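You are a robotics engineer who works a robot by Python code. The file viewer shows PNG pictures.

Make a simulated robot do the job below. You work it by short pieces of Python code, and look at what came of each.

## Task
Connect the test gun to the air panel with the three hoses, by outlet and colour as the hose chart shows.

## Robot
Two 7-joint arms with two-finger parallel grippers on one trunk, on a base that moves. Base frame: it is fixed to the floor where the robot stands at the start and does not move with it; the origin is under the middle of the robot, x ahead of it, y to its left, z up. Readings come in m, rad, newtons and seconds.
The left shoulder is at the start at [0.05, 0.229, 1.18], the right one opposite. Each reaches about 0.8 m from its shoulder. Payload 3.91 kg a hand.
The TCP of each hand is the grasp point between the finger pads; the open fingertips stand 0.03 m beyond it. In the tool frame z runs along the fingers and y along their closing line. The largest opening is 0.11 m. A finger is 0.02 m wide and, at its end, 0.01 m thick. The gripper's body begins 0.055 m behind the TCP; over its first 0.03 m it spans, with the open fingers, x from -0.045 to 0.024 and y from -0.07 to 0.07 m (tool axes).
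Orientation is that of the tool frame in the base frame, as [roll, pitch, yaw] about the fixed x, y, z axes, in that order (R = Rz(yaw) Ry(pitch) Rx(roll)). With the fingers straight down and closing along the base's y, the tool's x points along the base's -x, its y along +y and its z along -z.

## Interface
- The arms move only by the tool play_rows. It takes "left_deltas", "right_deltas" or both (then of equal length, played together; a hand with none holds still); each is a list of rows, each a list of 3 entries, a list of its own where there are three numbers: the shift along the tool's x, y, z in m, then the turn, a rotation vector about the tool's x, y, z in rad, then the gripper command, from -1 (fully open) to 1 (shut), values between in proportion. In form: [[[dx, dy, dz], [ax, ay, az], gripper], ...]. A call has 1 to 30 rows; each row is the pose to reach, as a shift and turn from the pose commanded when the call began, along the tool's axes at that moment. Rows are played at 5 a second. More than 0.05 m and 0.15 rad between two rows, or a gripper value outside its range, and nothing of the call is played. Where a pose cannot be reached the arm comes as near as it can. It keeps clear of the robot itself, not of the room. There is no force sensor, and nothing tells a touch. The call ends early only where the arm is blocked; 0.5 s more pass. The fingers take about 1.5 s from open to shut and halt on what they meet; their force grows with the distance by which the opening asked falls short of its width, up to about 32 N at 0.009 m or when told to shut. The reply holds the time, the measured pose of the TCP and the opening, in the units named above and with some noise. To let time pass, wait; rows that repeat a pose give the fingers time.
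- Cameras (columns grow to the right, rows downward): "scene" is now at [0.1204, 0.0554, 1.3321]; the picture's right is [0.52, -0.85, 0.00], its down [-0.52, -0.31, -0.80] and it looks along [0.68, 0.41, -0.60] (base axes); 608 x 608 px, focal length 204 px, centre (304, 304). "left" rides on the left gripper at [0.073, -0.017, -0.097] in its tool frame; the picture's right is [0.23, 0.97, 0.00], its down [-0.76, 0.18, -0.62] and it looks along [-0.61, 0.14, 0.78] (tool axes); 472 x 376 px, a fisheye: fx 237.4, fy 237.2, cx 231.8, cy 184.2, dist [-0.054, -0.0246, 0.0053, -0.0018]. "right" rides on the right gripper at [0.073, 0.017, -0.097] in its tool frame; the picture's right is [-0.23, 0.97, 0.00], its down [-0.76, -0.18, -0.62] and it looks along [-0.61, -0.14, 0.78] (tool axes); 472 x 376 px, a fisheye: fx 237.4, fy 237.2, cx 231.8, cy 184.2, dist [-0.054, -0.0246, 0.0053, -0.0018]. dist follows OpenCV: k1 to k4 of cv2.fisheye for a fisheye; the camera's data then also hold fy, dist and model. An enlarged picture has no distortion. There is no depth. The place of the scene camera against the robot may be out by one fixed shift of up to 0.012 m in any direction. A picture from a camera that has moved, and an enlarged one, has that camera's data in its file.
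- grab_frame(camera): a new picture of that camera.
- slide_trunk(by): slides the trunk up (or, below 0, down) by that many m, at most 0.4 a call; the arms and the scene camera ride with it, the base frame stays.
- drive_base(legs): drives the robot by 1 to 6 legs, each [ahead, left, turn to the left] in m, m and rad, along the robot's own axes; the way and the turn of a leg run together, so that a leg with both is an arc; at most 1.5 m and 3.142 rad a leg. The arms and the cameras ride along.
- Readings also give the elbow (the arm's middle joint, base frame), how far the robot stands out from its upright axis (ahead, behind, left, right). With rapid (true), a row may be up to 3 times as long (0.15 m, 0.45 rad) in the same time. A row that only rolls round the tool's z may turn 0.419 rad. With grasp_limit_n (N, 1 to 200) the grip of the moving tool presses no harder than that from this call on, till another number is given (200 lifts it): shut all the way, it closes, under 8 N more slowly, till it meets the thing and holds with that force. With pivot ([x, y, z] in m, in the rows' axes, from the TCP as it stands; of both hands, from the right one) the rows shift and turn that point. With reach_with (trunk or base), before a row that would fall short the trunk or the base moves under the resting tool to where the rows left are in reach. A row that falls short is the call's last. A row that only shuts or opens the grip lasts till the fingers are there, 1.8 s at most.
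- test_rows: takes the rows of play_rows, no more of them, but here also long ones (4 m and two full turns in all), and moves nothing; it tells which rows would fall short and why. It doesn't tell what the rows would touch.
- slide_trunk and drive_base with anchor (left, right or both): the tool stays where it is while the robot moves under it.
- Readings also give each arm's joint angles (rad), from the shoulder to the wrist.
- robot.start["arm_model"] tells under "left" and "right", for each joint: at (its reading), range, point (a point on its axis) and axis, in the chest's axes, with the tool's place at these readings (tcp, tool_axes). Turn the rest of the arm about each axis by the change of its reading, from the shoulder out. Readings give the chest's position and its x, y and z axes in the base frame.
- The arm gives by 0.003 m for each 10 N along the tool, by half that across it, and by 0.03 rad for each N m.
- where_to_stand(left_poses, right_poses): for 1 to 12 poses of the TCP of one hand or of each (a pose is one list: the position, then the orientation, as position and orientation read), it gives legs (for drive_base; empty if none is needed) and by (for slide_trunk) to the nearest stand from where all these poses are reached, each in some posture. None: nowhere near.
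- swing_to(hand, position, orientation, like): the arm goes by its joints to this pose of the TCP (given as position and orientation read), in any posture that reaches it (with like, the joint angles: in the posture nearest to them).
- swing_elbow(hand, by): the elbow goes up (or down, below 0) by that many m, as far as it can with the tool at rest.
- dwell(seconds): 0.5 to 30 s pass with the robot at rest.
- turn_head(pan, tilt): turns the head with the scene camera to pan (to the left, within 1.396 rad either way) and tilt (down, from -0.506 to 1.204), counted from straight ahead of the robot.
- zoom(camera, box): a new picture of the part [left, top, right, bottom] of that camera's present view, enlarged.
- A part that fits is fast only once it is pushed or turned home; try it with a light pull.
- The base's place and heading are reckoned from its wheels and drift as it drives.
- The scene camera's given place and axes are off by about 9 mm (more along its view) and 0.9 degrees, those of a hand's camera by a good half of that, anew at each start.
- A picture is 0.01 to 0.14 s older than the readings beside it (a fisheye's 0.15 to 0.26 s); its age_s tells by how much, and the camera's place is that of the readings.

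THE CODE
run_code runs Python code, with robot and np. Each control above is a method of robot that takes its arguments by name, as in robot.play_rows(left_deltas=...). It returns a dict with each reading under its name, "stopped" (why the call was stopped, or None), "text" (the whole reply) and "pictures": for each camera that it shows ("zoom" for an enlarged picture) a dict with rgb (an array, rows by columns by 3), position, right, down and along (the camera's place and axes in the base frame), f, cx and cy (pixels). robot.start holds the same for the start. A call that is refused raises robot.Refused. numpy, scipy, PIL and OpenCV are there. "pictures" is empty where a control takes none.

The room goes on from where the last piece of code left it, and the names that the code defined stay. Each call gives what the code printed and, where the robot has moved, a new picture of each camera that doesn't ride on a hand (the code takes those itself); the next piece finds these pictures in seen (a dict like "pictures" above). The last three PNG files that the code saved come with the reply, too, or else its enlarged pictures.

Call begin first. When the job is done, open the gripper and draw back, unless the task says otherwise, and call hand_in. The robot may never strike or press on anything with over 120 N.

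Request:
begin()

```text
The code runs in /workdir/runs/start0.
clock: 0.0
left_position: [0.2638, 0.3227, 1.2732]
left_orientation: [3.141, 0.001, 3.139]
left_gripper_width: 0.1096
left_joint angles: [0.25, 2.21, 0.415, 1.986, -0.688, 1.836, -2.545]
left_elbow: [0.0213, 0.4744, 1.3697]
right_position: [0.3499, 0.0411, 1.2699]
right_orientation: [3.141, -0.002, -3.142]
right_gripper_width: 0.11
right_joint angles: [2.03, 0.049, -1.185, 1.405, -1.14, 2.011, -1.595]
right_elbow: [0.3258, -0.2273, 1.324]
trunk travel left (down, up): [-0.4, 0.103]
robot x, y, heading: [0.0005, -0.002, 0.001]
stands out: [0.401, 0.295, 0.548, 0.295]
chest position: [0.0, -0.0014, 1.1784]
chest axes: [[1.0, 0.0, 0.0], [0.0, 1.0, 0.0], [0.0, 0.0, 1.0]]
head pan, tilt: [0.546, 0.648]
at 0 s; pictures: scene
```

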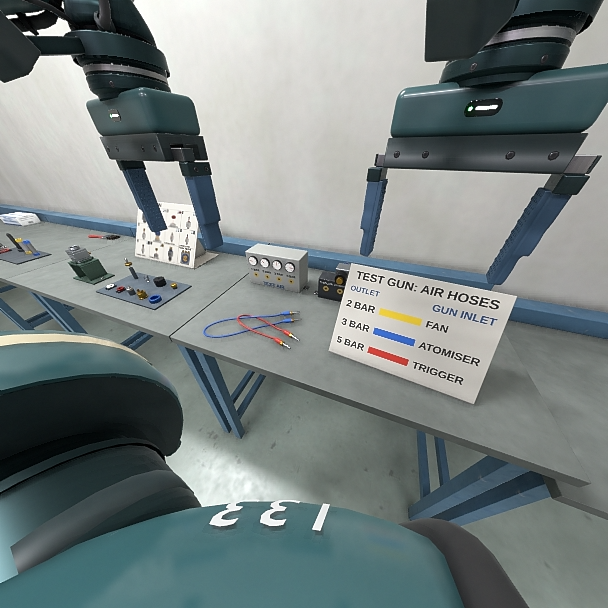

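```python
import json
print({k:v for k,v in robot.start.items() if k not in('pictures',)})
from PIL import Image
def save(p,name):
    Image.fromarray(np.asarray(p['rgb']).astype(np.uint8)).save(name)
r=robot.zoom(camera='scene',box=[190,225,370,365]); save(r['pictures']['zoom'],'a.png')
print({k:v for k,v in r['pictures']['zoom'].items() if k!='rgb'}, r['pictures']['zoom']['rgb'].shape)
r=robot.zoom(camera='scene',box=[320,240,530,420]); save(r['pictures']['zoom'],'b.png')
r=robot.zoom(camera='scene',box=[235,230,355,310]); save(r['pictures']['zoom'],'c.png')
```

```text
{'stopped': None, 'text': 'clock: 0.0\nleft_position: [0.2638, 0.3227, 1.2732]\nleft_orientation: [3.141, 0.001, 3.139]\nleft_gripper_width: 0.1096\nleft_joint angles: [0.25, 2.21, 0.415, 1.986, -0.688, 1.836, -2.545]\nleft_elbow: [0.0213, 0.4744, 1.3697]\nright_position: [0.3499, 0.0411, 1.2699]\nright_orientation: [3.141, -0.002, -3.142]\nright_gripper_width: 0.11\nright_joint angles: [2.03, 0.049, -1.185, 1.405, -1.14, 2.011, -1.595]\nright_elbow: [0.3258, -0.2273, 1.324]\ntrunk travel left (down, up): [-0.4, 0.103]\nrobot x, y, heading: [0.0005, -0.002, 0.001]\nstands out: [0.401, 0.295, 0.548, 0.295]\nchest position: [0.0, -0.0014, 1.1784]\nchest axes: [[1.0, 0.0, 0.0], [0.0, 1.0, 0.0], [0.0, 0.0, 1.0]]\nhead pan, tilt: [0.546, 0.648]', 'clock': 0.0, 'left_position': [0.2638, 0.3227, 1.2732], 'left_orientation': [3.141, 0.001, 3.139], 'left_gripper_width': 0.1096, 'left_joint angles': [0.25, 2.21, 0.415, 1.986, -0.688, 1.836, -2.545], 'left_elbow': [0.0213, 0.4744, 1.3697], 'right_position': [0.3499, 0.0411, 1.2699], 'right_orientation': [3.141, -0.002, -3.142], 'right_gripper_width': 0.11, 'right_joint angles': [2.03, 0.049, -1.185, 1.405, -1.14, 2.011, -1.595], 'right_elbow': [0.3258, -0.2273, 1.324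], 'trunk travel left (down, up)': [-0.4, 0.103], 'robot x, y, heading': [0.0005, -0.002, 0.001], 'stands out': [0.401, 0.295, 0.548, 0.295], 'chest position': [0.0, -0.0014, 1.1784], 'chest axes': [[1.0, 0.0, 0.0], [0.0, 1.0, 0.0], [0.0, 0.0, 1.0]], 'head pan, tilt': [0.546, 0.648], 'arm_model': {'left': {'at': [0.24941, 2.20924, 0.41556, 1.98549, -0.68679, 1.83574, -2.54486], 'range': [[-1.15192, 2.96706], [-0.40143, 2.56563], [-2.56563, 2.56563], [0.03491, 2.51327], [-2.86234, 2.86234], [-2.00713, 2.00713], [-3.00197, 3.00197]], 'point': [[0.05, 0.1646, 0.0], [0.05, 0.229, 0.0], [0.0363, 0.3037, 0.0537], [0.0205, 0.4731, 0.1898], [0.1009, 0.4337, 0.2298], [0.2636, 0.3228, 0.2832], [0.2636, 0.3228, 0.2282]], 'axis': [[0.0, -1.0, 0.0], [0.9691, 0.0, 0.2468], [0.1471, -0.803, -0.5775], [0.5725, 0.5452, -0.6124], [-0.7975, 0.5438, -0.2614], [0.5634, 0.8262, -0.0004], [0.0006, 0.0001, 1.0]], 'slides': [False, False, False, False, False, False, False], 'tcp': [0.2635, 0.3227, 0.0932], 'tool_axes': [[-1.0, 0.0018, 0.0006], [0.0018, 1.0, -0.0001], [-0.0006, -0.0001, -1.0]]}, 'right': {'at': [2.03069, 0.04869, -1.18525, 1.40534, -1.13935, 2.00992, -1.59575], 'range': [[-1.15192, 2.96706], [-0.40143, 2.56563], [-2.56563, 2.56563], [0.03491, 2.51327], [-2.86234, 2.86234], [-2.00713, 2.00713], [-3.00197, 3.00197]], 'point': [[0.05, -0.1646, 0.0], [0.05, -0.229, 0.0], [0.1332, -0.2335, 0.0412], [0.3249, -0.2256, 0.1446], [0.3452, -0.1427, 0.193], [0.3498, 0.0418, 0.2797], [0.3498, 0.0418, 0.2247]], 'axis': [[0.0, -1.0, 0.0], [0.4438, 0.0, -0.8961], [0.895, -0.0488, 0.4433], [-0.4277, -0.3757, 0.8222], [0.0226, 0.9048, 0.4252], [-0.9997, 0.025, 0.0001], [-0.0001, 0.0, -1.0]], 'slides': [False, False, False, False, False, False, False], 'tcp': [0.3498, 0.0418, 0.0897], 'tool_axes':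 [[-1.0, 0.0, 0.0001], [0.0, 1.0, 0.0], [-0.0001, 0.0, -1.0]]}}}
{'position': array([0.1204, 0.0554, 1.3321]), 'right': array([ 0.5195, -0.8544,  0.    ]), 'down': array([-0.5153, -0.3133, -0.7977]), 'along': array([ 0.6816,  0.4144, -0.6031]), 'f': 688.6, 'cx': 385.1, 'cy': 334.4, 'age_s': 0.046} (608, 608, 3)
at 0 s; pictures: a.png, b.png, c.png
```

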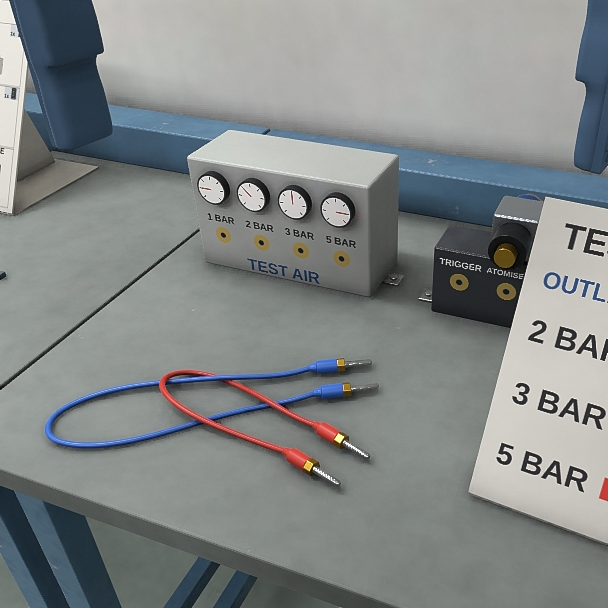

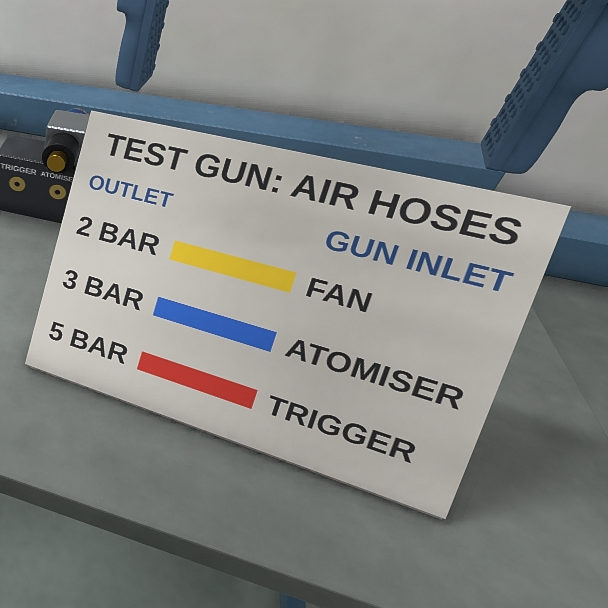

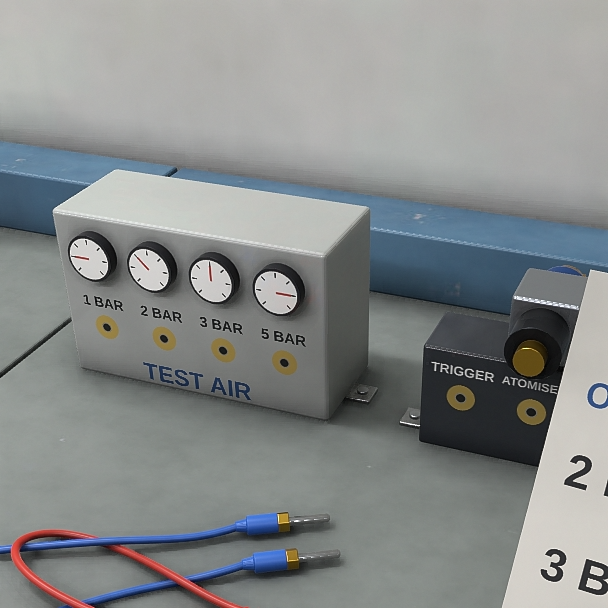

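```python
import cv2
from scipy.spatial.transform import Rotation as Rot
P={}
def grab(cam,name=None,scale=1):
    r=robot.grab_frame(camera=cam); p=r['pictures'][cam]
    if name:
        P[name]=p
        im=Image.fromarray(np.asarray(p['rgb']).astype(np.uint8))
        if scale!=1: im=im.resize((int(im.width*scale),int(im.height*scale)),Image.LANCZOS)
        im.save(name+'.png')
    return p
def zoom(cam,box,name):
    r=robot.zoom(camera=cam,box=[int(b) for b in box]); p=r['pictures']['zoom']; P[name]=p; save(p,name+'.png'); return p
p=grab('left','l0',2); print({k:v for k,v in p.items() if k!='rgb'})
p=grab('right','r0',2); print({k:v for k,v in p.items() if k!='rgb'})
s0=grab('scene'); P['s0']=s0
```

```text
{'position': array([0.1916, 0.3052, 1.3711]), 'right': array([-2.240e-01,  9.746e-01,  7.000e-04]), 'down': array([0.7631, 0.1749, 0.6223]), 'along': array([ 0.6063,  0.1399, -0.7828]), 'f': 237.4, 'cx': 231.8, 'cy': 184.2, 'fy': 237.2, 'dist': array([-0.054 , -0.0246,  0.0053, -0.0018]), 'model': 'fisheye', 'age_s': 0.187}
{'position': array([0.2753, 0.0595, 1.3661]), 'right': array([2.275e-01, 9.738e-01, 5.000e-04]), 'down': array([ 0.7615, -0.1782,  0.6232]), 'along': array([ 0.607 , -0.1414, -0.782 ]), 'f': 237.4, 'cx': 231.8, 'cy': 184.2, 'fy': 237.2, 'dist': array([-0.054 , -0.0246,  0.0053, -0.0018]), 'model': 'fisheye', 'age_s': 0.194}
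at 0 s; pictures: l0.png, r0.png
```

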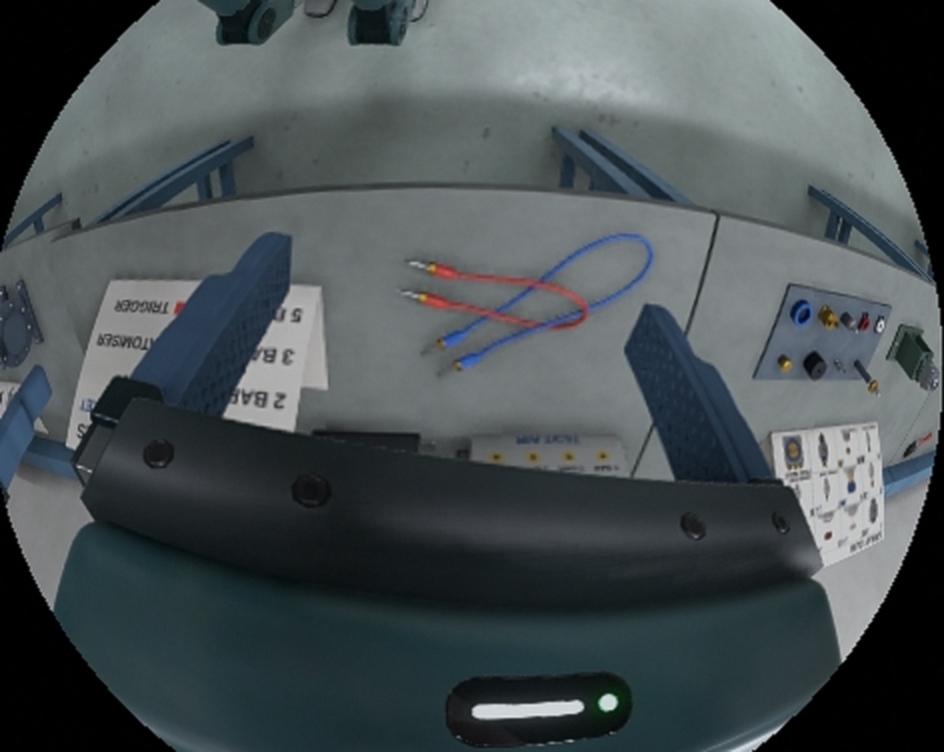

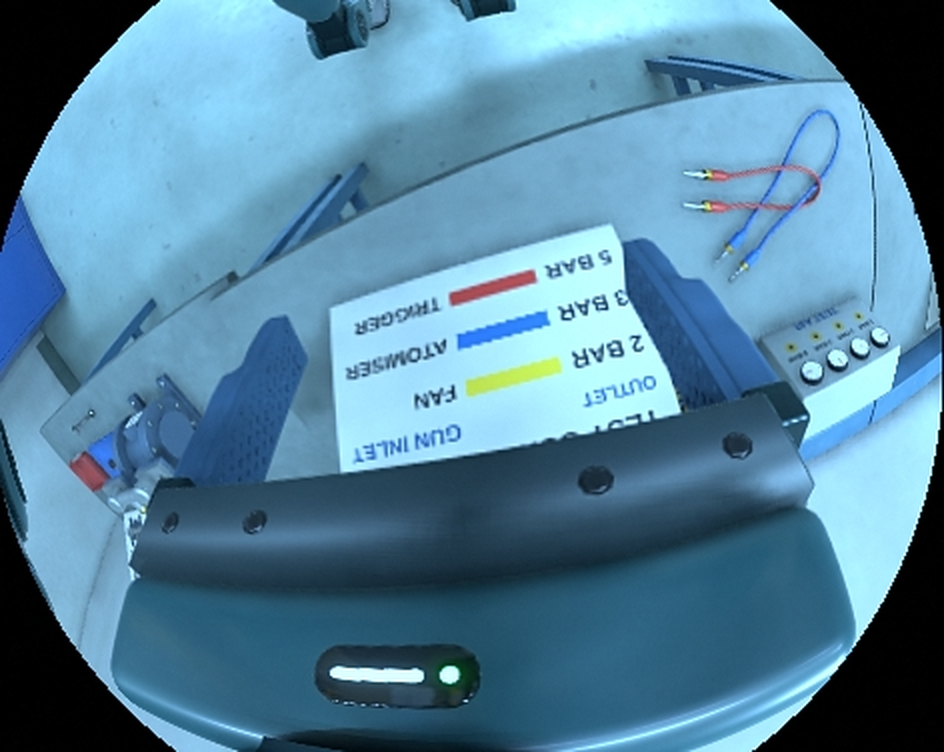

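```python
def ray(p,u,v):
    if p.get('model')=='fisheye':
        K=np.array([[p['f'],0,p['cx']],[0,p['fy'],p['cy']],[0,0,1]])
        xd=(u-p['cx'])/p['f']; yd=(v-p['cy'])/p['fy']; td=np.hypot(xd,yd); k=p['dist']; t=td
        for i in range(30):
            f=t*(1+k[0]*t**2+k[1]*t**4+k[2]*t**6+k[3]*t**8)-td
            t-=f/(1+3*k[0]*t**2+5*k[1]*t**4+7*k[2]*t**6+9*k[3]*t**8)
        s=np.sin(t)/max(td,1e-9); c=np.array([xd*s,yd*s,np.cos(t)])
    else:
        c=np.array([(u-p['cx'])/p['f'],(v-p['cy'])/p['f'],1.])
    d=c[0]*np.array(p['right'])+c[1]*np.array(p['down'])+c[2]*np.array(p['along'])
    return np.array(p['position'],float),d/np.linalg.norm(d)
def proj(p,X):
    d=np.array(X,float)-np.array(p['position']); x,y,z=d@np.array(p['right']),d@np.array(p['down']),d@np.array(p['along'])
    if p.get('model')=='fisheye':
        r=np.hypot(x,y); t=np.arctan2(r,z); k=p['dist']; td=t*(1+k[0]*t**2+k[1]*t**4+k[2]*t**6+k[3]*t**8)
        return np.array([p['cx']+p['f']*td*x/r,p['cy']+p['fy']*td*y/r])
    return np.array([p['cx']+p['f']*x/z,p['cy']+p['f']*y/z])
def tri(rs):
    A=np.zeros((3,3));b=np.zeros(3)
    for o,d in rs:
        M=np.eye(3)-np.outer(d,d);A+=M;b+=M@o
    X=np.linalg.solve(A,b)
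    return X,[round(float(np.linalg.norm(np.cross(X-o,d))),4) for o,d in rs]
def onz(r,z):
    o,d=r; return o+d*(z-o[2])/d[2]
np.set_printoptions(precision=4,suppress=True)
za=zoom('scene',[190,225,370,365],'za')
l0=P['l0'];r0=P['r0']
for n,a,l,r in [('red1 nut',(312,467),(432,267),(705,174)),('red2 nut',(341,439),(423,296),(705,206)),('blue1',(346,389),(439,343),(729,251)),('blue2',(341,364),(457,366),(737,270)),('5bar',(341,259),(497,457),(792,346)),('1bar',(223,235),(602,456),(859,316))]:
    print(n,tri([ray(za,*a),ray(l0,l[0]/2,l[1]/2),ray(r0,r[0]/2,r[1]/2)]))
```

```text
red1 nut (array([0.4459, 0.3239, 0.8604]), [0.0076, 0.0015, 0.0083])
red2 nut (array([0.4878, 0.321 , 0.8612]), [0.0073, 0.0016, 0.0078])
blue1 (array([0.5519, 0.3561, 0.8626]), [0.0074, 0.0013, 0.0066])
blue2 (array([0.5954, 0.3885, 0.8466]), [0.0119, 0.0004, 0.0122])
5bar (array([0.7166, 0.4784, 0.8942]), [0.0032, 0.0016, 0.0043])
1bar (array([0.6874, 0.6456, 0.8922]), [0.0033, 0.0009, 0.004])
at 0 s; pictures: za.png
```

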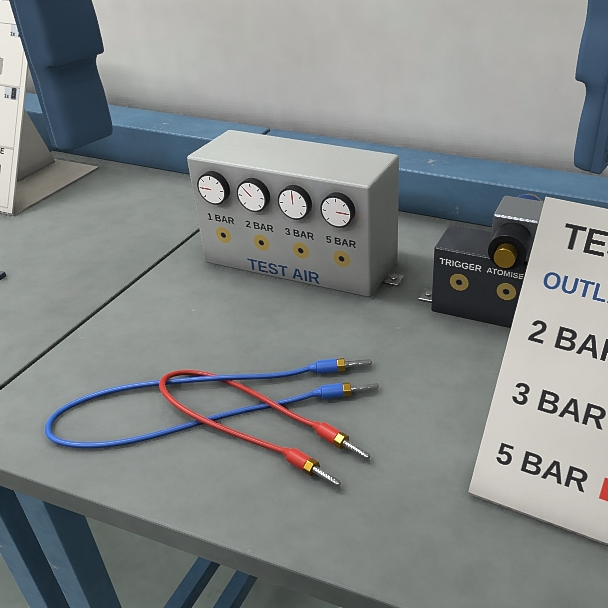

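```python
robot.turn_head(pan=-0.6,tilt=0.6); grab('scene','s1',1.5)
robot.turn_head(pan=1.25,tilt=0.5); grab('scene','s2',1.5)
r=robot.turn_head(pan=0.3,tilt=0.6); print(r['text'])
```

```text
clock: 5.6
left_position: [0.2638, 0.3228, 1.2732]
left_orientation: [3.141, 0.001, 3.139]
left_gripper_width: 0.1096
left_joint angles: [0.25, 2.21, 0.415, 1.986, -0.688, 1.836, -2.545]
left_elbow: [0.0213, 0.4744, 1.3697]
right_position: [0.3499, 0.0411, 1.2699]
right_orientation: [3.141, -0.002, -3.142]
right_gripper_width: 0.11
right_joint angles: [2.03, 0.049, -1.185, 1.405, -1.14, 2.011, -1.595]
right_elbow: [0.3258, -0.2273, 1.324]
trunk travel left (down, up): [-0.4, 0.103]
robot x, y, heading: [0.0005, -0.002, 0.001]
stands out: [0.401, 0.295, 0.548, 0.295]
chest position: [0.0, -0.0014, 1.1784]
chest axes: [[1.0, 0.0, 0.0], [0.0, 1.0, 0.0], [0.0, 0.0, 1.0]]
head pan, tilt: [0.302, 0.6]
at 6 s; pictures: scene, s1.png, s2.png
```

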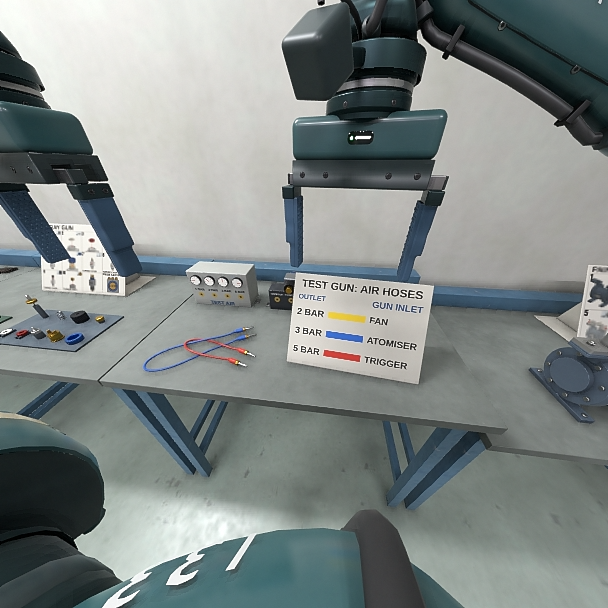

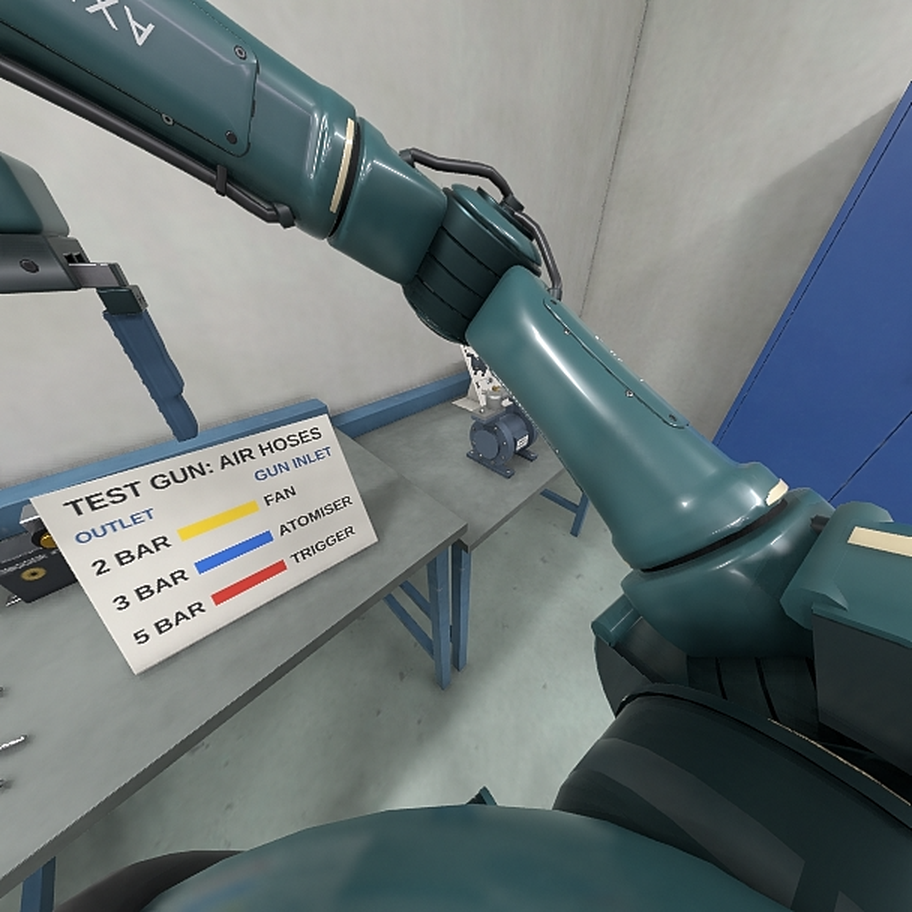

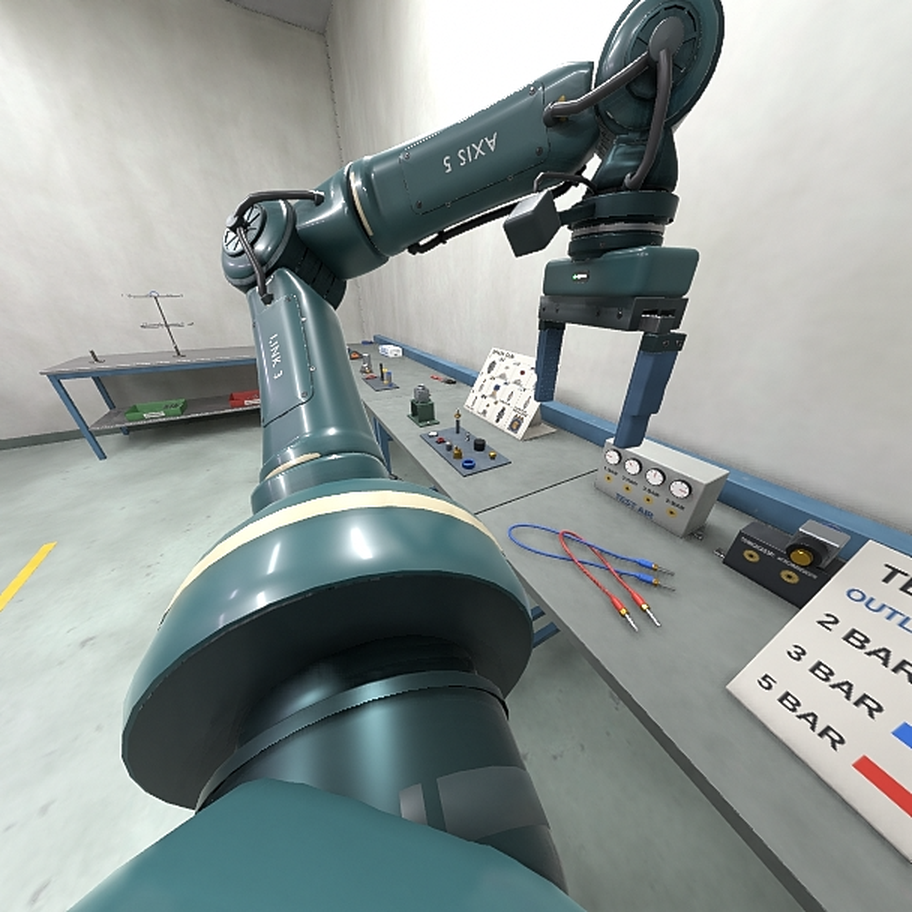

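```python
ST={}
def upd(r):
    for k,v in r.items():
        if k not in('pictures','text'): ST[k]=v
    if r.get('stopped'): print('STOPPED:',r['stopped'])
    return r
upd(r)
def pose(h):
    return np.array(ST[h+'_position'],float),Rot.from_euler('xyz',ST[h+'_orientation']).as_matrix()
G={'left':-1.0,'right':-1.0}
def gw(w): return float(np.clip(1-2*w/0.11,-1,1))
def mkrows(h,p1,R1=None,g=None,step=0.04,astep=0.12,nmin=1,p0=None,R0=None):
    pp,RR=pose(h)
    if p0 is None:p0=pp
    if R0 is None:R0=RR
    if R1 is None:R1=R0
    if g is None:g=G[h]
    d=R0.T@(np.array(p1,float)-p0); rv=Rot.from_matrix(R0.T@R1).as_rotvec()
    n=max(nmin,int(np.ceil(max(np.linalg.norm(d)/step,np.linalg.norm(rv)/astep))))
    return [[list(map(float,d*i/n)),list(map(float,rv*i/n)),float(g)] for i in range(1,n+1)]
def move(h,p1,R1=None,g=None,step=0.04,astep=0.12,nmin=1,quiet=False,**kw):
    if R1 is None: R1=pose(h)[1]
    if g is not None: G[h]=g
    for it in range(10):
        rows=mkrows(h,p1,R1,G[h],step,astep,nmin)
        r=upd(robot.play_rows(**{h+'_deltas':rows[:30]},**kw))
        if len(rows)<=30 or r.get('stopped'): break
    p,R=pose(h)
    if not quiet: print(h,'at',p,'err',(p-np.array(p1)).round(4),'aerr %.3f'%np.linalg.norm(Rot.from_matrix(R.T@R1).as_rotvec()),'w',ST[h+'_gripper_width'],'elbow',ST[h+'_elbow'])
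    return r
def test(h,p1,R1=None):
    rows=mkrows(h,p1,R1,None,0.15,0.4)
    r=robot.test_rows(**{h+'_deltas':rows}); print(r['text']); return r
DOWN=np.diag([-1.,1,-1])
test('right',[0.62,0.0,1.28],DOWN)
move('right',[0.62,0.0,1.28],DOWN)
grab('right','r1',2)
```

```text
right hand would fall short: row 2 (row 2: joint 6 at its end (1 is at the shoulder); short by 0.089 m and 0.0 rad; no clear posture reaches the last pose from here; it does with the base 0.2 m ahead and 0.0 to the left; with reach_with the robot looks for a place from which the rows are in reach)
right at [0.5318 0.0128 1.2777] err [-0.0882  0.0128 -0.0023] aerr 0.003 w 0.11 elbow [0.2978, -0.1132, 1.3297]
at 8 s; pictures: scene, r1.png
```

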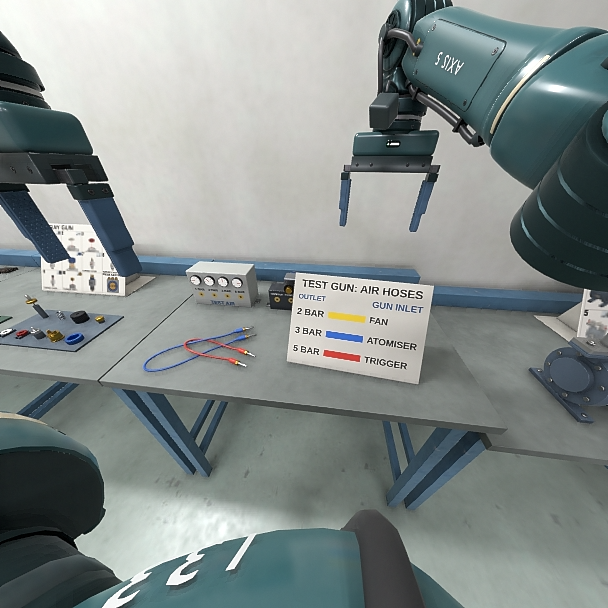

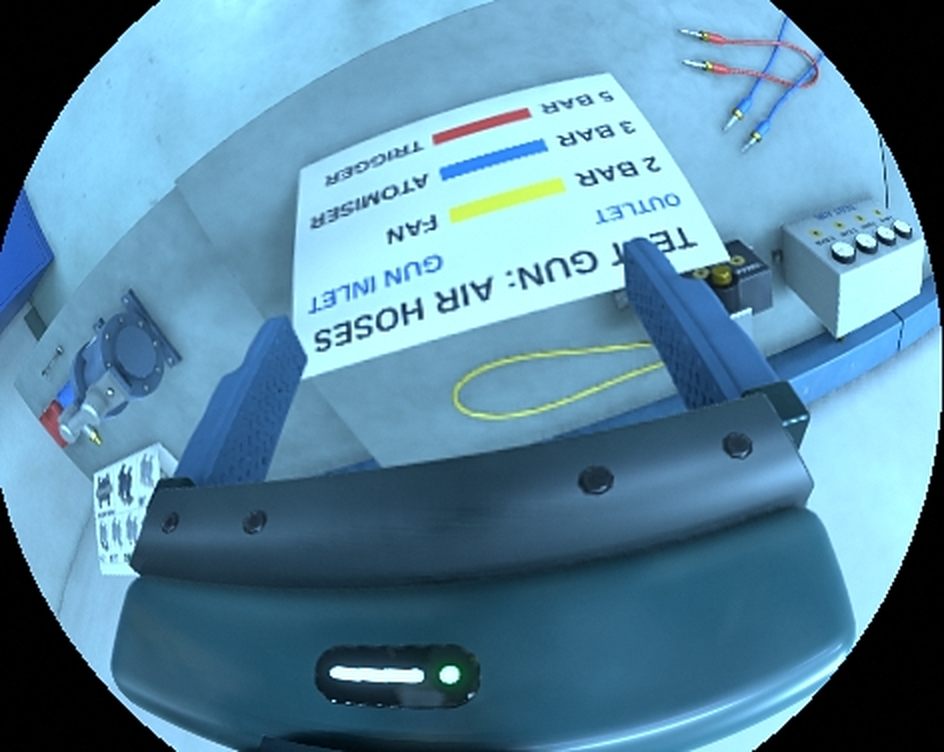

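```python
def ori(pitch=0,yaw=0,roll=0):
    # fingers pitched forward by pitch (deg) in heading yaw; roll about the tool's own z
    return Rot.from_euler('z',yaw,degrees=True).as_matrix()@Rot.from_euler('y',-pitch,degrees=True).as_matrix()@DOWN@Rot.from_euler('z',roll,degrees=True).as_matrix()
test('right',[0.66,0.06,1.30],ori(30,15))
move('right',[0.66,0.06,1.30],ori(30,15))
grab('right','r2',2)
```

```text
right hand would fall short: row 1, 2 (row 1: joint 6 at its end (1 is at the shoulder); short by 0.067 m and 0.279 rad; the last pose is in reach with the trunk moved by 0.1 m; with reach_with the robot looks for a place from which the rows are in reach)
right at [0.5359 0.0148 1.2786] err [-0.1241 -0.0452 -0.0214] aerr 0.564 w 0.11 elbow [0.2972, -0.1153, 1.3298]
at 8 s; pictures: scene, r2.png
```

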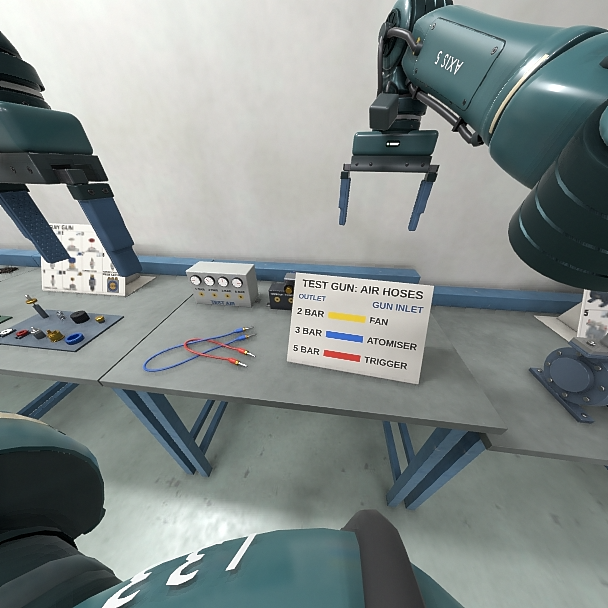

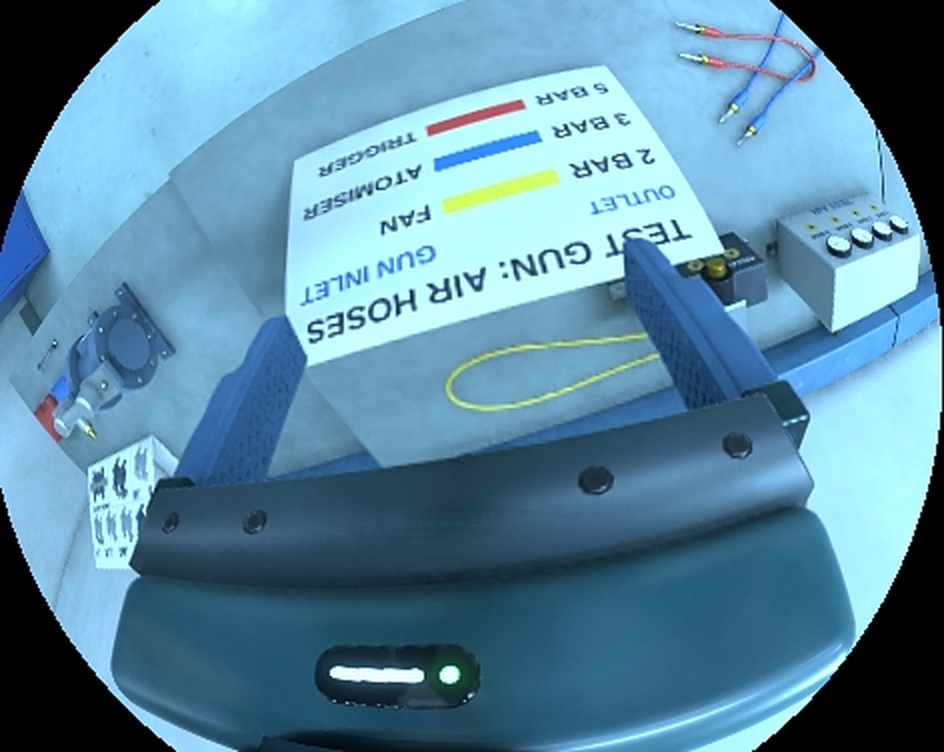

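```python
AM=robot.start['arm_model']
from scipy.optimize import least_squares
def fk(h,q,chest=None,Rc=None,allp=False):
    m=AM[h]; T=np.eye(4); pts=[]
    for i in range(7):
        a=np.array(m['axis'][i]);a=a/np.linalg.norm(a); p=np.array(m['point'][i])
        pts.append(T[:3,:3]@p+T[:3,3])
        R=Rot.from_rotvec(a*(q[i]-m['at'][i])).as_matrix(); E=np.eye(4);E[:3,:3]=R;E[:3,3]=p-R@p; T=T@E
    pos=T[:3,:3]@np.array(m['tcp'])+T[:3,3]; R=T[:3,:3]@np.array(m['tool_axes']).T
    if chest is None: chest=np.array(ST['chest position'])
    if Rc is None: Rc=np.array(ST['chest axes']).T
    if allp: return chest+Rc@pos,Rc@R,[chest+Rc@x for x in pts]
    return chest+Rc@pos,Rc@R
for h in('left','right'):
    print(fk(h,ST[h+'_joint angles']),pose(h),ST[h+'_joint angles'])
r2=P['r2']
s3=grab('scene'); P['s3']=s3
for n,a,b in [('chart BL',(287,361),(604,67)),('chart BR',(419,383),(295,158)),('chart TR',(435,285),(306,367)),('chart TL',(296,273),(722,250)),('table corner',(506,429),(169,175))]:
    print(n,tri([ray(s3,*a),ray(r2,b[0]/2,b[1]/2)]))
for uv in [(100,380),(300,404),(506,429),(419,279),(194,293)]: print(uv,onz(ray(s3,*uv),0.85))
for uv in [(447,385),(645,338),(655,358),(500,408),(500,348),(380,455),(560,437)]: print(uv,onz(ray(r2,uv[0]/2,uv[1]/2),0.85))
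```

```text
(array([0.2633, 0.3218, 1.2716]), array([[-1.    ,  0.0014, -0.0002],
       [ 0.0014,  1.    ,  0.0017],
       [ 0.0002,  0.0017, -1.    ]])) (array([0.2637, 0.3231, 1.2731]), array([[-1.    ,  0.0026,  0.001 ],
       [ 0.0026,  1.    ,  0.0006],
       [-0.001 ,  0.0006, -1.    ]])) [0.25, 2.21, 0.415, 1.986, -0.688, 1.836, -2.545]
(array([0.5353, 0.0129, 1.277 ]), array([[-0.9998, -0.0092,  0.0193],
       [-0.009 ,  0.9999,  0.0098],
       [-0.0194,  0.0097, -0.9998]])) (array([0.5359, 0.0148, 1.2786]), array([[-0.9998, -0.0077,  0.0179],
       [-0.0076,  0.9999,  0.0087],
       [-0.018 ,  0.0086, -0.9998]])) [2.124, -0.319, -1.716, 0.178, -1.148, 2.005, -2.594]
chart BL (array([0.4988, 0.1907, 0.8602]), [0.0081, 0.0081])
chart BR (array([ 0.5261, -0.162 ,  0.8737]), [0.0065, 0.0065])
chart TR (array([ 0.6611, -0.1461,  1.0858]), [0.0023, 0.0023])
chart TL (array([0.6269, 0.205 , 1.0817]), [0.0057, 0.0057])
table corner (array([ 0.478 , -0.3441,  0.8516]), [0.0098, 0.0098])
(100, 380) [0.2944 0.6676 0.85  ]
(300, 404) [0.393  0.1238 0.85  ]
(506, 429) [ 0.4752 -0.333   0.85  ]
(419, 279) [ 1.2061 -0.2535  0.85  ]
(194, 293) [0.747  0.7524 0.85  ]
(447, 385) [ 0.9077 -0.0888  0.85  ]
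(645, 338) [0.887  0.2109 0.85  ]
(655, 358) [0.929  0.2286 0.85  ]
(500, 408) [ 0.9729 -0.0206  0.85  ]
(500, 348) [ 0.858  -0.0007  0.85  ]
(380, 455) [ 1.0388 -0.2415  0.85  ]
(560, 437) [1.0655 0.0668 0.85  ]
at 8 s; pictures: none, as the robot has not moved
```

```python
move('right',[0.36,-0.15,1.28],DOWN)
r=upd(robot.drive_base(legs=[[0,0,0.178],[0.0,0.33,0]])); print(r['text'])
r=upd(robot.turn_head(pan=0.0,tilt=0.65))
```

```text
right at [ 0.3594 -0.1495  1.2781] err [-0.0006  0.0005 -0.0019] aerr 0.007 w 0.11 elbow [0.2319, -0.402, 1.3634]
clock: 14.7
left_position: [0.1465, 0.6998, 1.2743]
left_orientation: [-3.14, 0.0, -2.97]
left_gripper_width: 0.1096
left_joint angles: [0.25, 2.208, 0.414, 1.988, -0.688, 1.834, -2.545]
left_elbow: [-0.1195, 0.806, 1.3711]
right_position: [0.3218, 0.2505, 1.2786]
right_orientation: [-3.141, 0.002, -2.97]
right_gripper_width: 0.11
right_joint angles: [2.358, 0.651, -1.62, 1.714, -0.873, 1.885, -1.979]
right_elbow: [0.2401, -0.0172, 1.3654]
trunk travel left (down, up): [-0.401, 0.102]
robot x, y, heading: [-0.0612, 0.3375, 0.171]
stands out: [0.404, 0.295, 0.548, 0.463]
chest position: [-0.0586, 0.3357, 1.1806]
chest axes: [[0.9851, 0.172, 0.0], [-0.172, 0.9851, 0.0005], [0.0001, -0.0005, 1.0]]
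head pan, tilt: [0.302, 0.6]
at 16 s; pictures: scene
```

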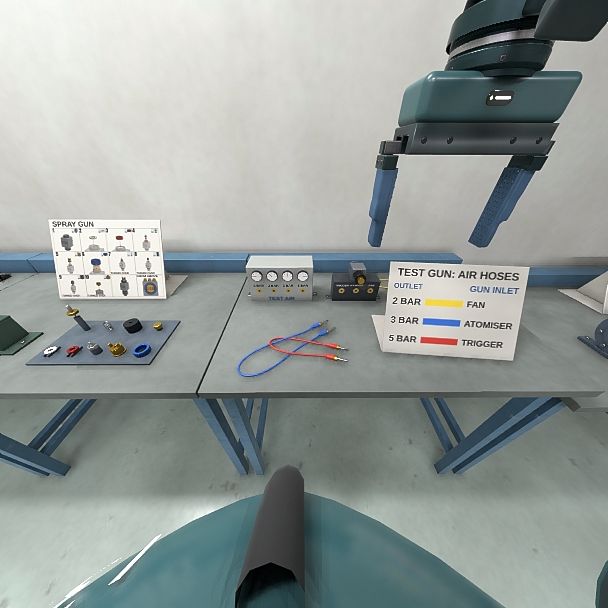

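```python
s4=grab('scene');P['s4']=s4;print({k:v for k,v in s4.items() if k!='rgb'})
zb=zoom('scene',[310,235,412,337],'zb')
zc=zoom('scene',[230,235,332,337],'zc')
zd=zoom('scene',[225,240,405,420],'zd')
print(ST['chest axes'])
```

```text
{'position': array([0.0749, 0.3597, 1.3326]), 'right': array([ 0.1707, -0.9853,  0.    ]), 'down': array([-0.5968, -0.1034, -0.7957]), 'along': array([ 0.784 ,  0.1359, -0.6057]), 'f': 203.9, 'cx': 304.0, 'cy': 304.0, 'age_s': 0.044}
[[0.9851, 0.172, 0.0], [-0.172, 0.9851, 0.0], [0.0, 0.0, 1.0]]
at 16 s; pictures: zb.png, zc.png, zd.png
```

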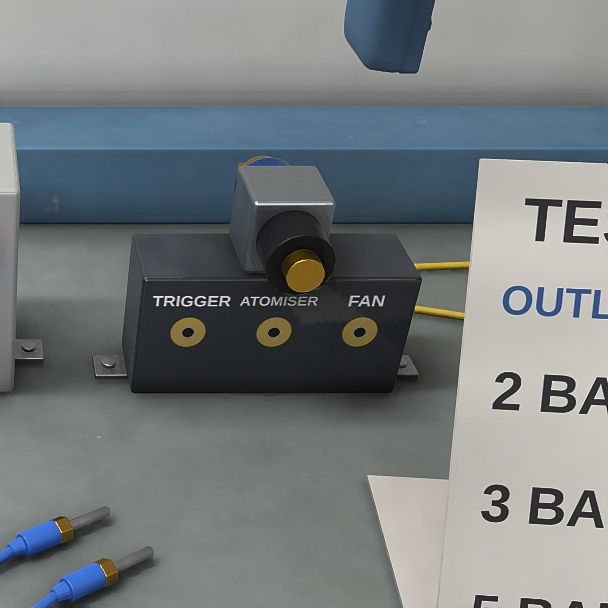

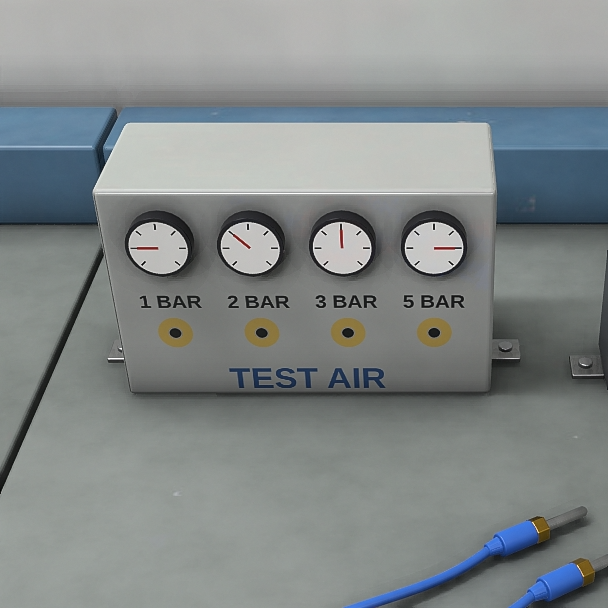

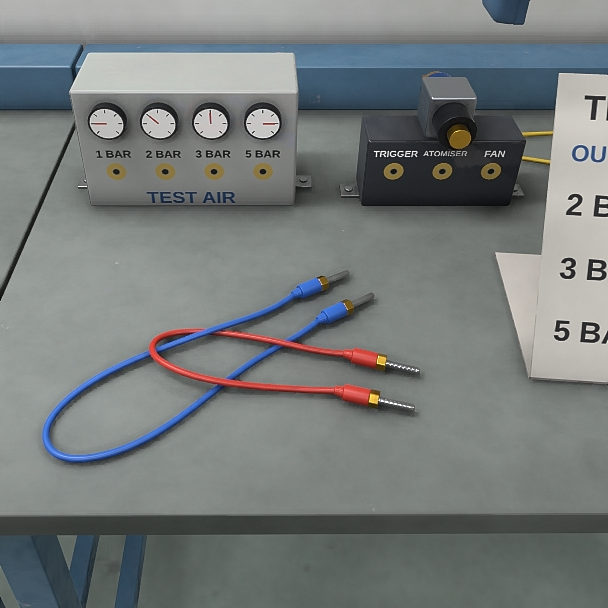

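```python
TH=0.174
RT=Rot.from_euler('z',TH).as_matrix()
def B(x): return RT@np.array(x,float)   # bench frame -> base frame
def T(x): return RT.T@np.array(x,float)
def oriT(pitch=0,yaw=0,roll=0): return RT@ori(pitch,yaw,roll)
ze=zoom('scene',[255,315,355,375],'ze')
grab('right','r3',2); grab('left','l3',2)
for n,uv,z in [('edge',(200,393),.85),('edge',(560,392),.85),('chartBL',(383,352),.85),('chartBR',(513,360),.85),('chart foot',(372,315),.85),('leg L foot',(257,474),0),('leg R foot',(445,473),0),('back',(330,273),.85)]:
    print(n,T(onz(ray(s4,*uv),z)))
for n,uv in [('gun BL',(131,392)),('gun BR',(394,391))]: print(n,T(onz(ray(zb,*uv),.85)))
for n,uv in [('panel BL',(131,392)),('panel BR',(491,391))]: print(n,T(onz(ray(zc,*uv),.85)))
```

```text
edge [0.4057 0.599  0.85  ]
edge [ 0.4061 -0.2977  0.85  ]
chartBL [0.5329 0.1046 0.85  ]
chartBR [ 0.5031 -0.2597  0.85  ]
chart foot [0.7031 0.0918 0.85  ]
leg L foot [0.4419 0.5827 0.    ]
leg R foot [ 0.4436 -0.3877  0.    ]
back [1.0196 0.2123 0.85  ]
gun BL [0.7911 0.2281 0.85  ]
gun BR [0.7918 0.0516 0.85  ]
panel BL [0.7919 0.5474 0.85  ]
panel BR [0.7924 0.3063 0.85  ]
at 16 s; pictures: ze.png, r3.png, l3.png
```

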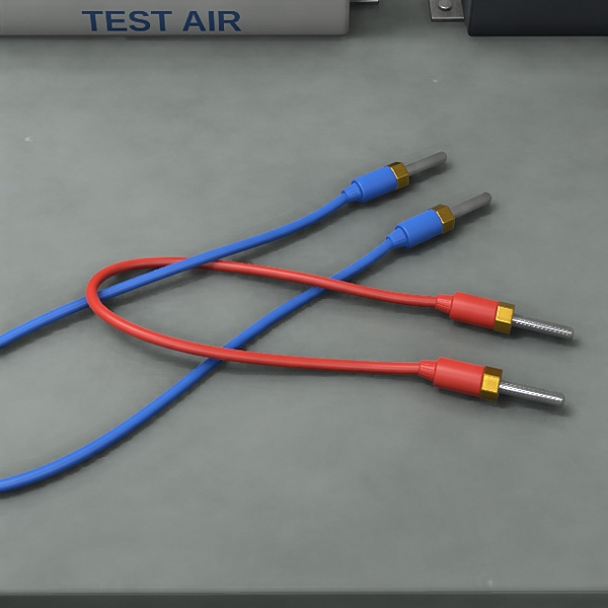

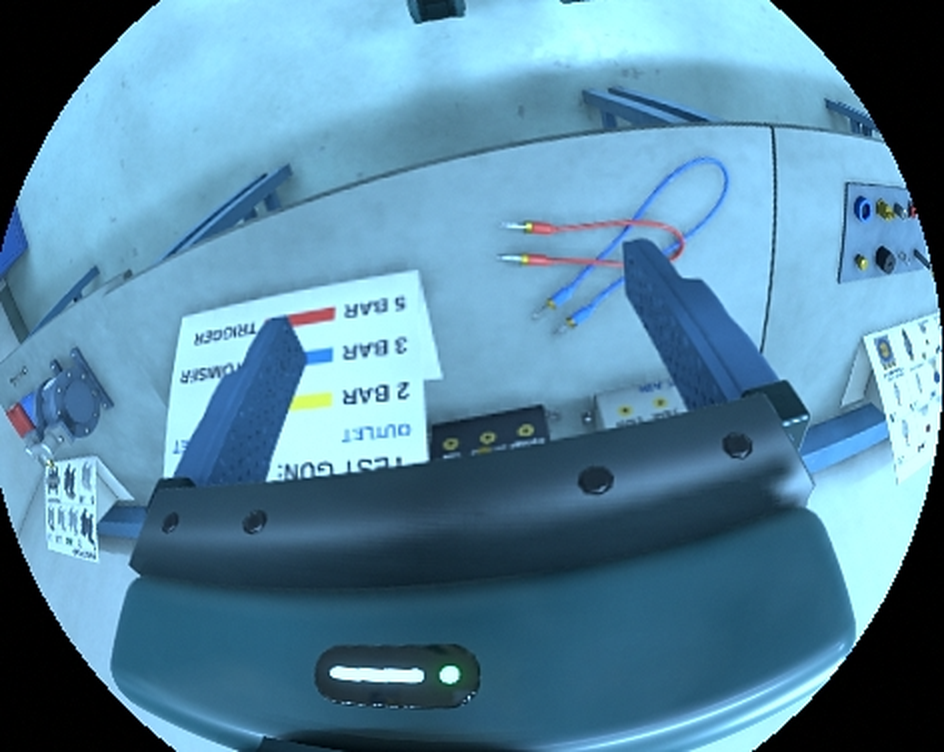

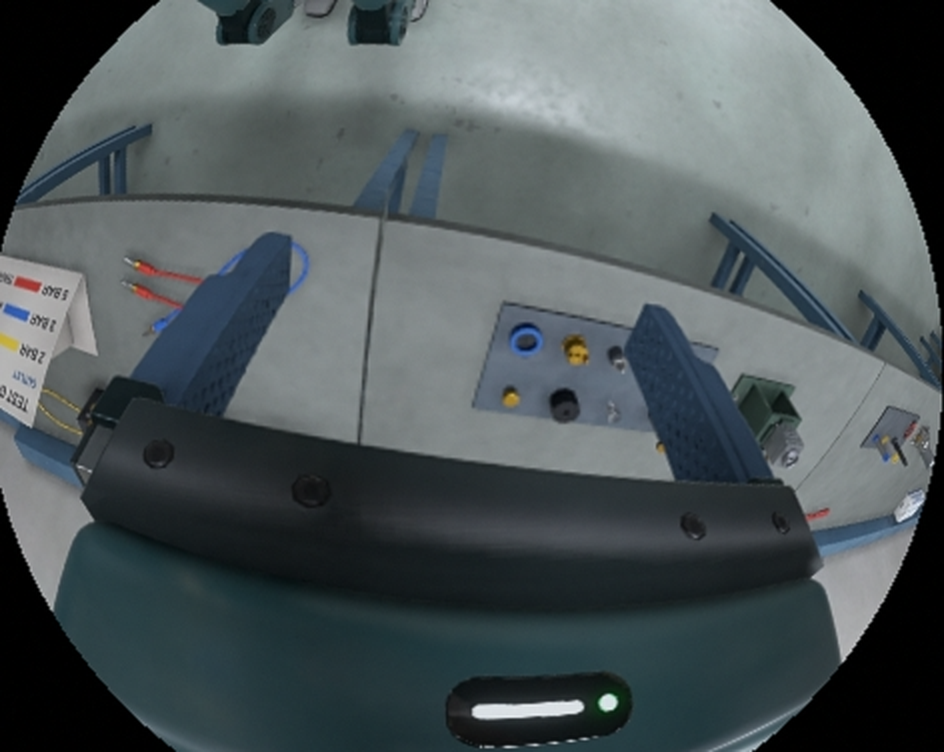

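```python
def ik(h,p,R,q0,chest=None,Rc=None,w=0.003):
    rg=np.array(AM[h]['range']); q0=np.clip(q0,rg[:,0]+0.02,rg[:,1]-0.02)
    def f(q):
        pp,RR=fk(h,q,chest,Rc)
        return np.r_[pp-p,0.3*Rot.from_matrix(R.T@RR).as_rotvec(),w*(q-q0)]
    s=least_squares(f,q0,bounds=(rg[:,0]+0.01,rg[:,1]-0.01),max_nfev=60)
    e=np.linalg.norm(s.fun[:6]); return s.x,e
def margin(h,q):
    rg=np.array(AM[h]['range']); return np.minimum(q-rg[:,0],rg[:,1]-q)
l3=P['l3']
for uv in [(245,42),(375,43)]: print(T(onz(ray(l3,uv[0]/2,uv[1]/2),0.06)))
print(T(pose('left')[0]))
test('left',B([0.27,0.60,1.22]),oriT(0,0,90))
test('left',B([0.27,0.60,1.22]),oriT(0,0,-90))
```

```text
[0.1883 0.0066 0.06  ]
[0.183  0.4031 0.06  ]
[0.2635 0.6637 1.2731]
left hand would fall short: row 3, 4 (row 3: joint 6, 7 at its end (1 is at the shoulder); short by 0.011 m and 0.227 rad; another posture of the arm reaches the last pose; with reach_with the robot looks for a place from which the rows are in reach)
every row is in reach
at 16 s; pictures: scene
```

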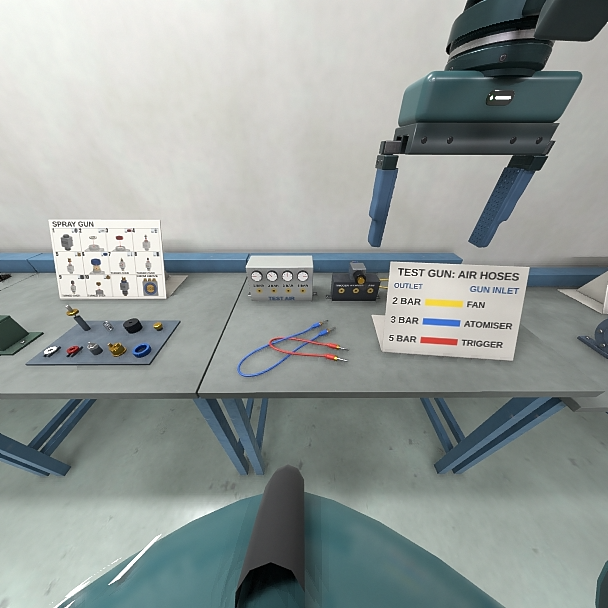

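```python
move('left',B([0.27,0.62,1.22]),oriT(0,0,-90))
test('left',B([0.32,0.62,1.18]),oriT(0,0,-179))
move('left',B([0.32,0.62,1.18]),oriT(0,0,-179))
l4=grab('left','l4',2); print(ST['left_joint angles'])
```

```text
left at [0.1589 0.658  1.2204] err [0.0003 0.0006 0.0004] aerr 0.007 w 0.1096 elbow [-0.114, 0.7823, 1.3991]
every row is in reach
left at [0.2091 0.6664 1.1791] err [ 0.0013  0.0004 -0.0009] aerr 0.006 w 0.1096 elbow [-0.064, 0.7896, 1.401]
[-0.019, 2.334, 0.374, 2.119, -0.752, 1.419, 0.62]
at 22 s; pictures: scene, l4.png
```

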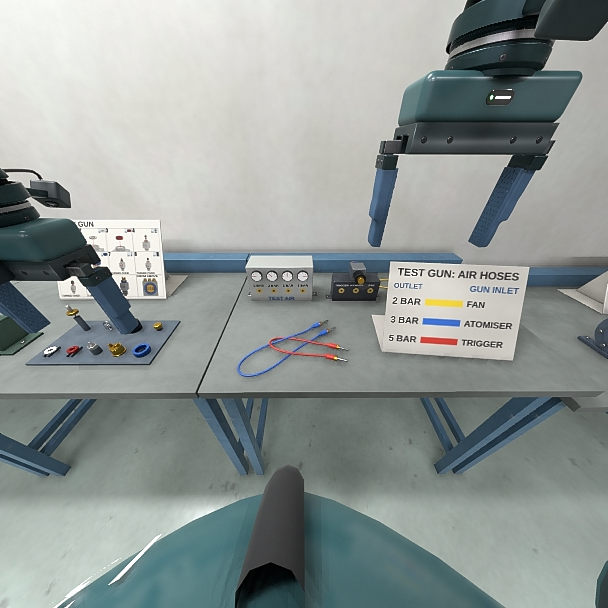

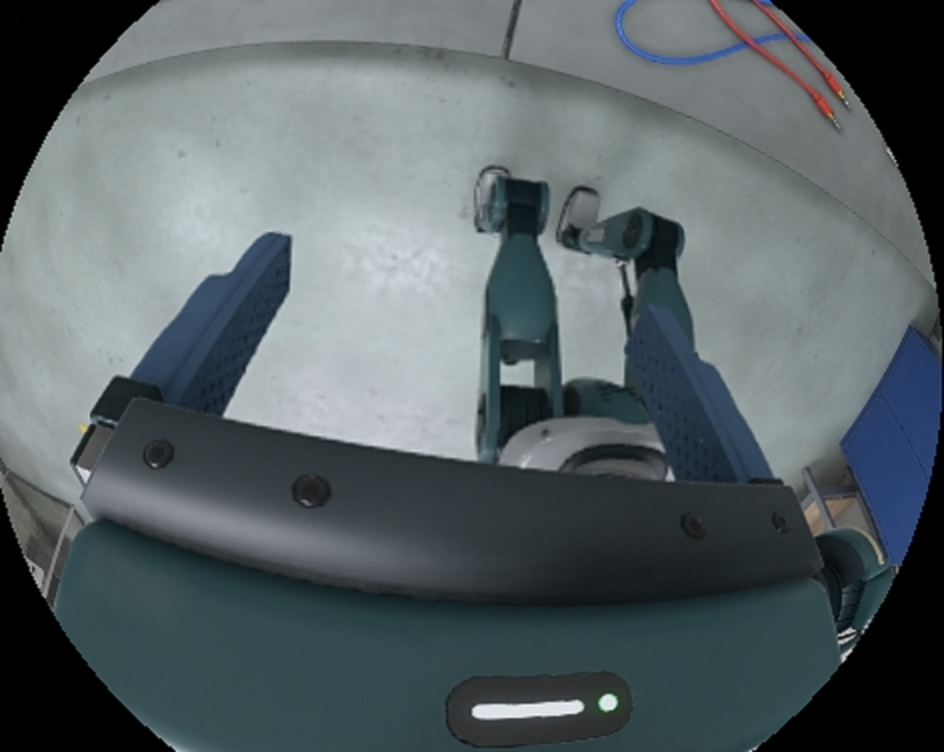

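```python
test('left',B([0.25,0.66,1.13]),oriT(-30,40,-179))
move('left',B([0.25,0.66,1.13]),oriT(-30,40,-179))
l5=grab('left','l5',2); print(ST['left_joint angles'])
```

```text
every row is in reach
left at [0.1302 0.6941 1.1304] err [-0.0018  0.0008  0.0004] aerr 0.003 w 0.1096 elbow [-0.0958, 0.8137, 1.3687]
[0.129, 2.217, -0.099, 2.131, -0.522, 1.553, 1.012]
at 24 s; pictures: scene, l5.png
```

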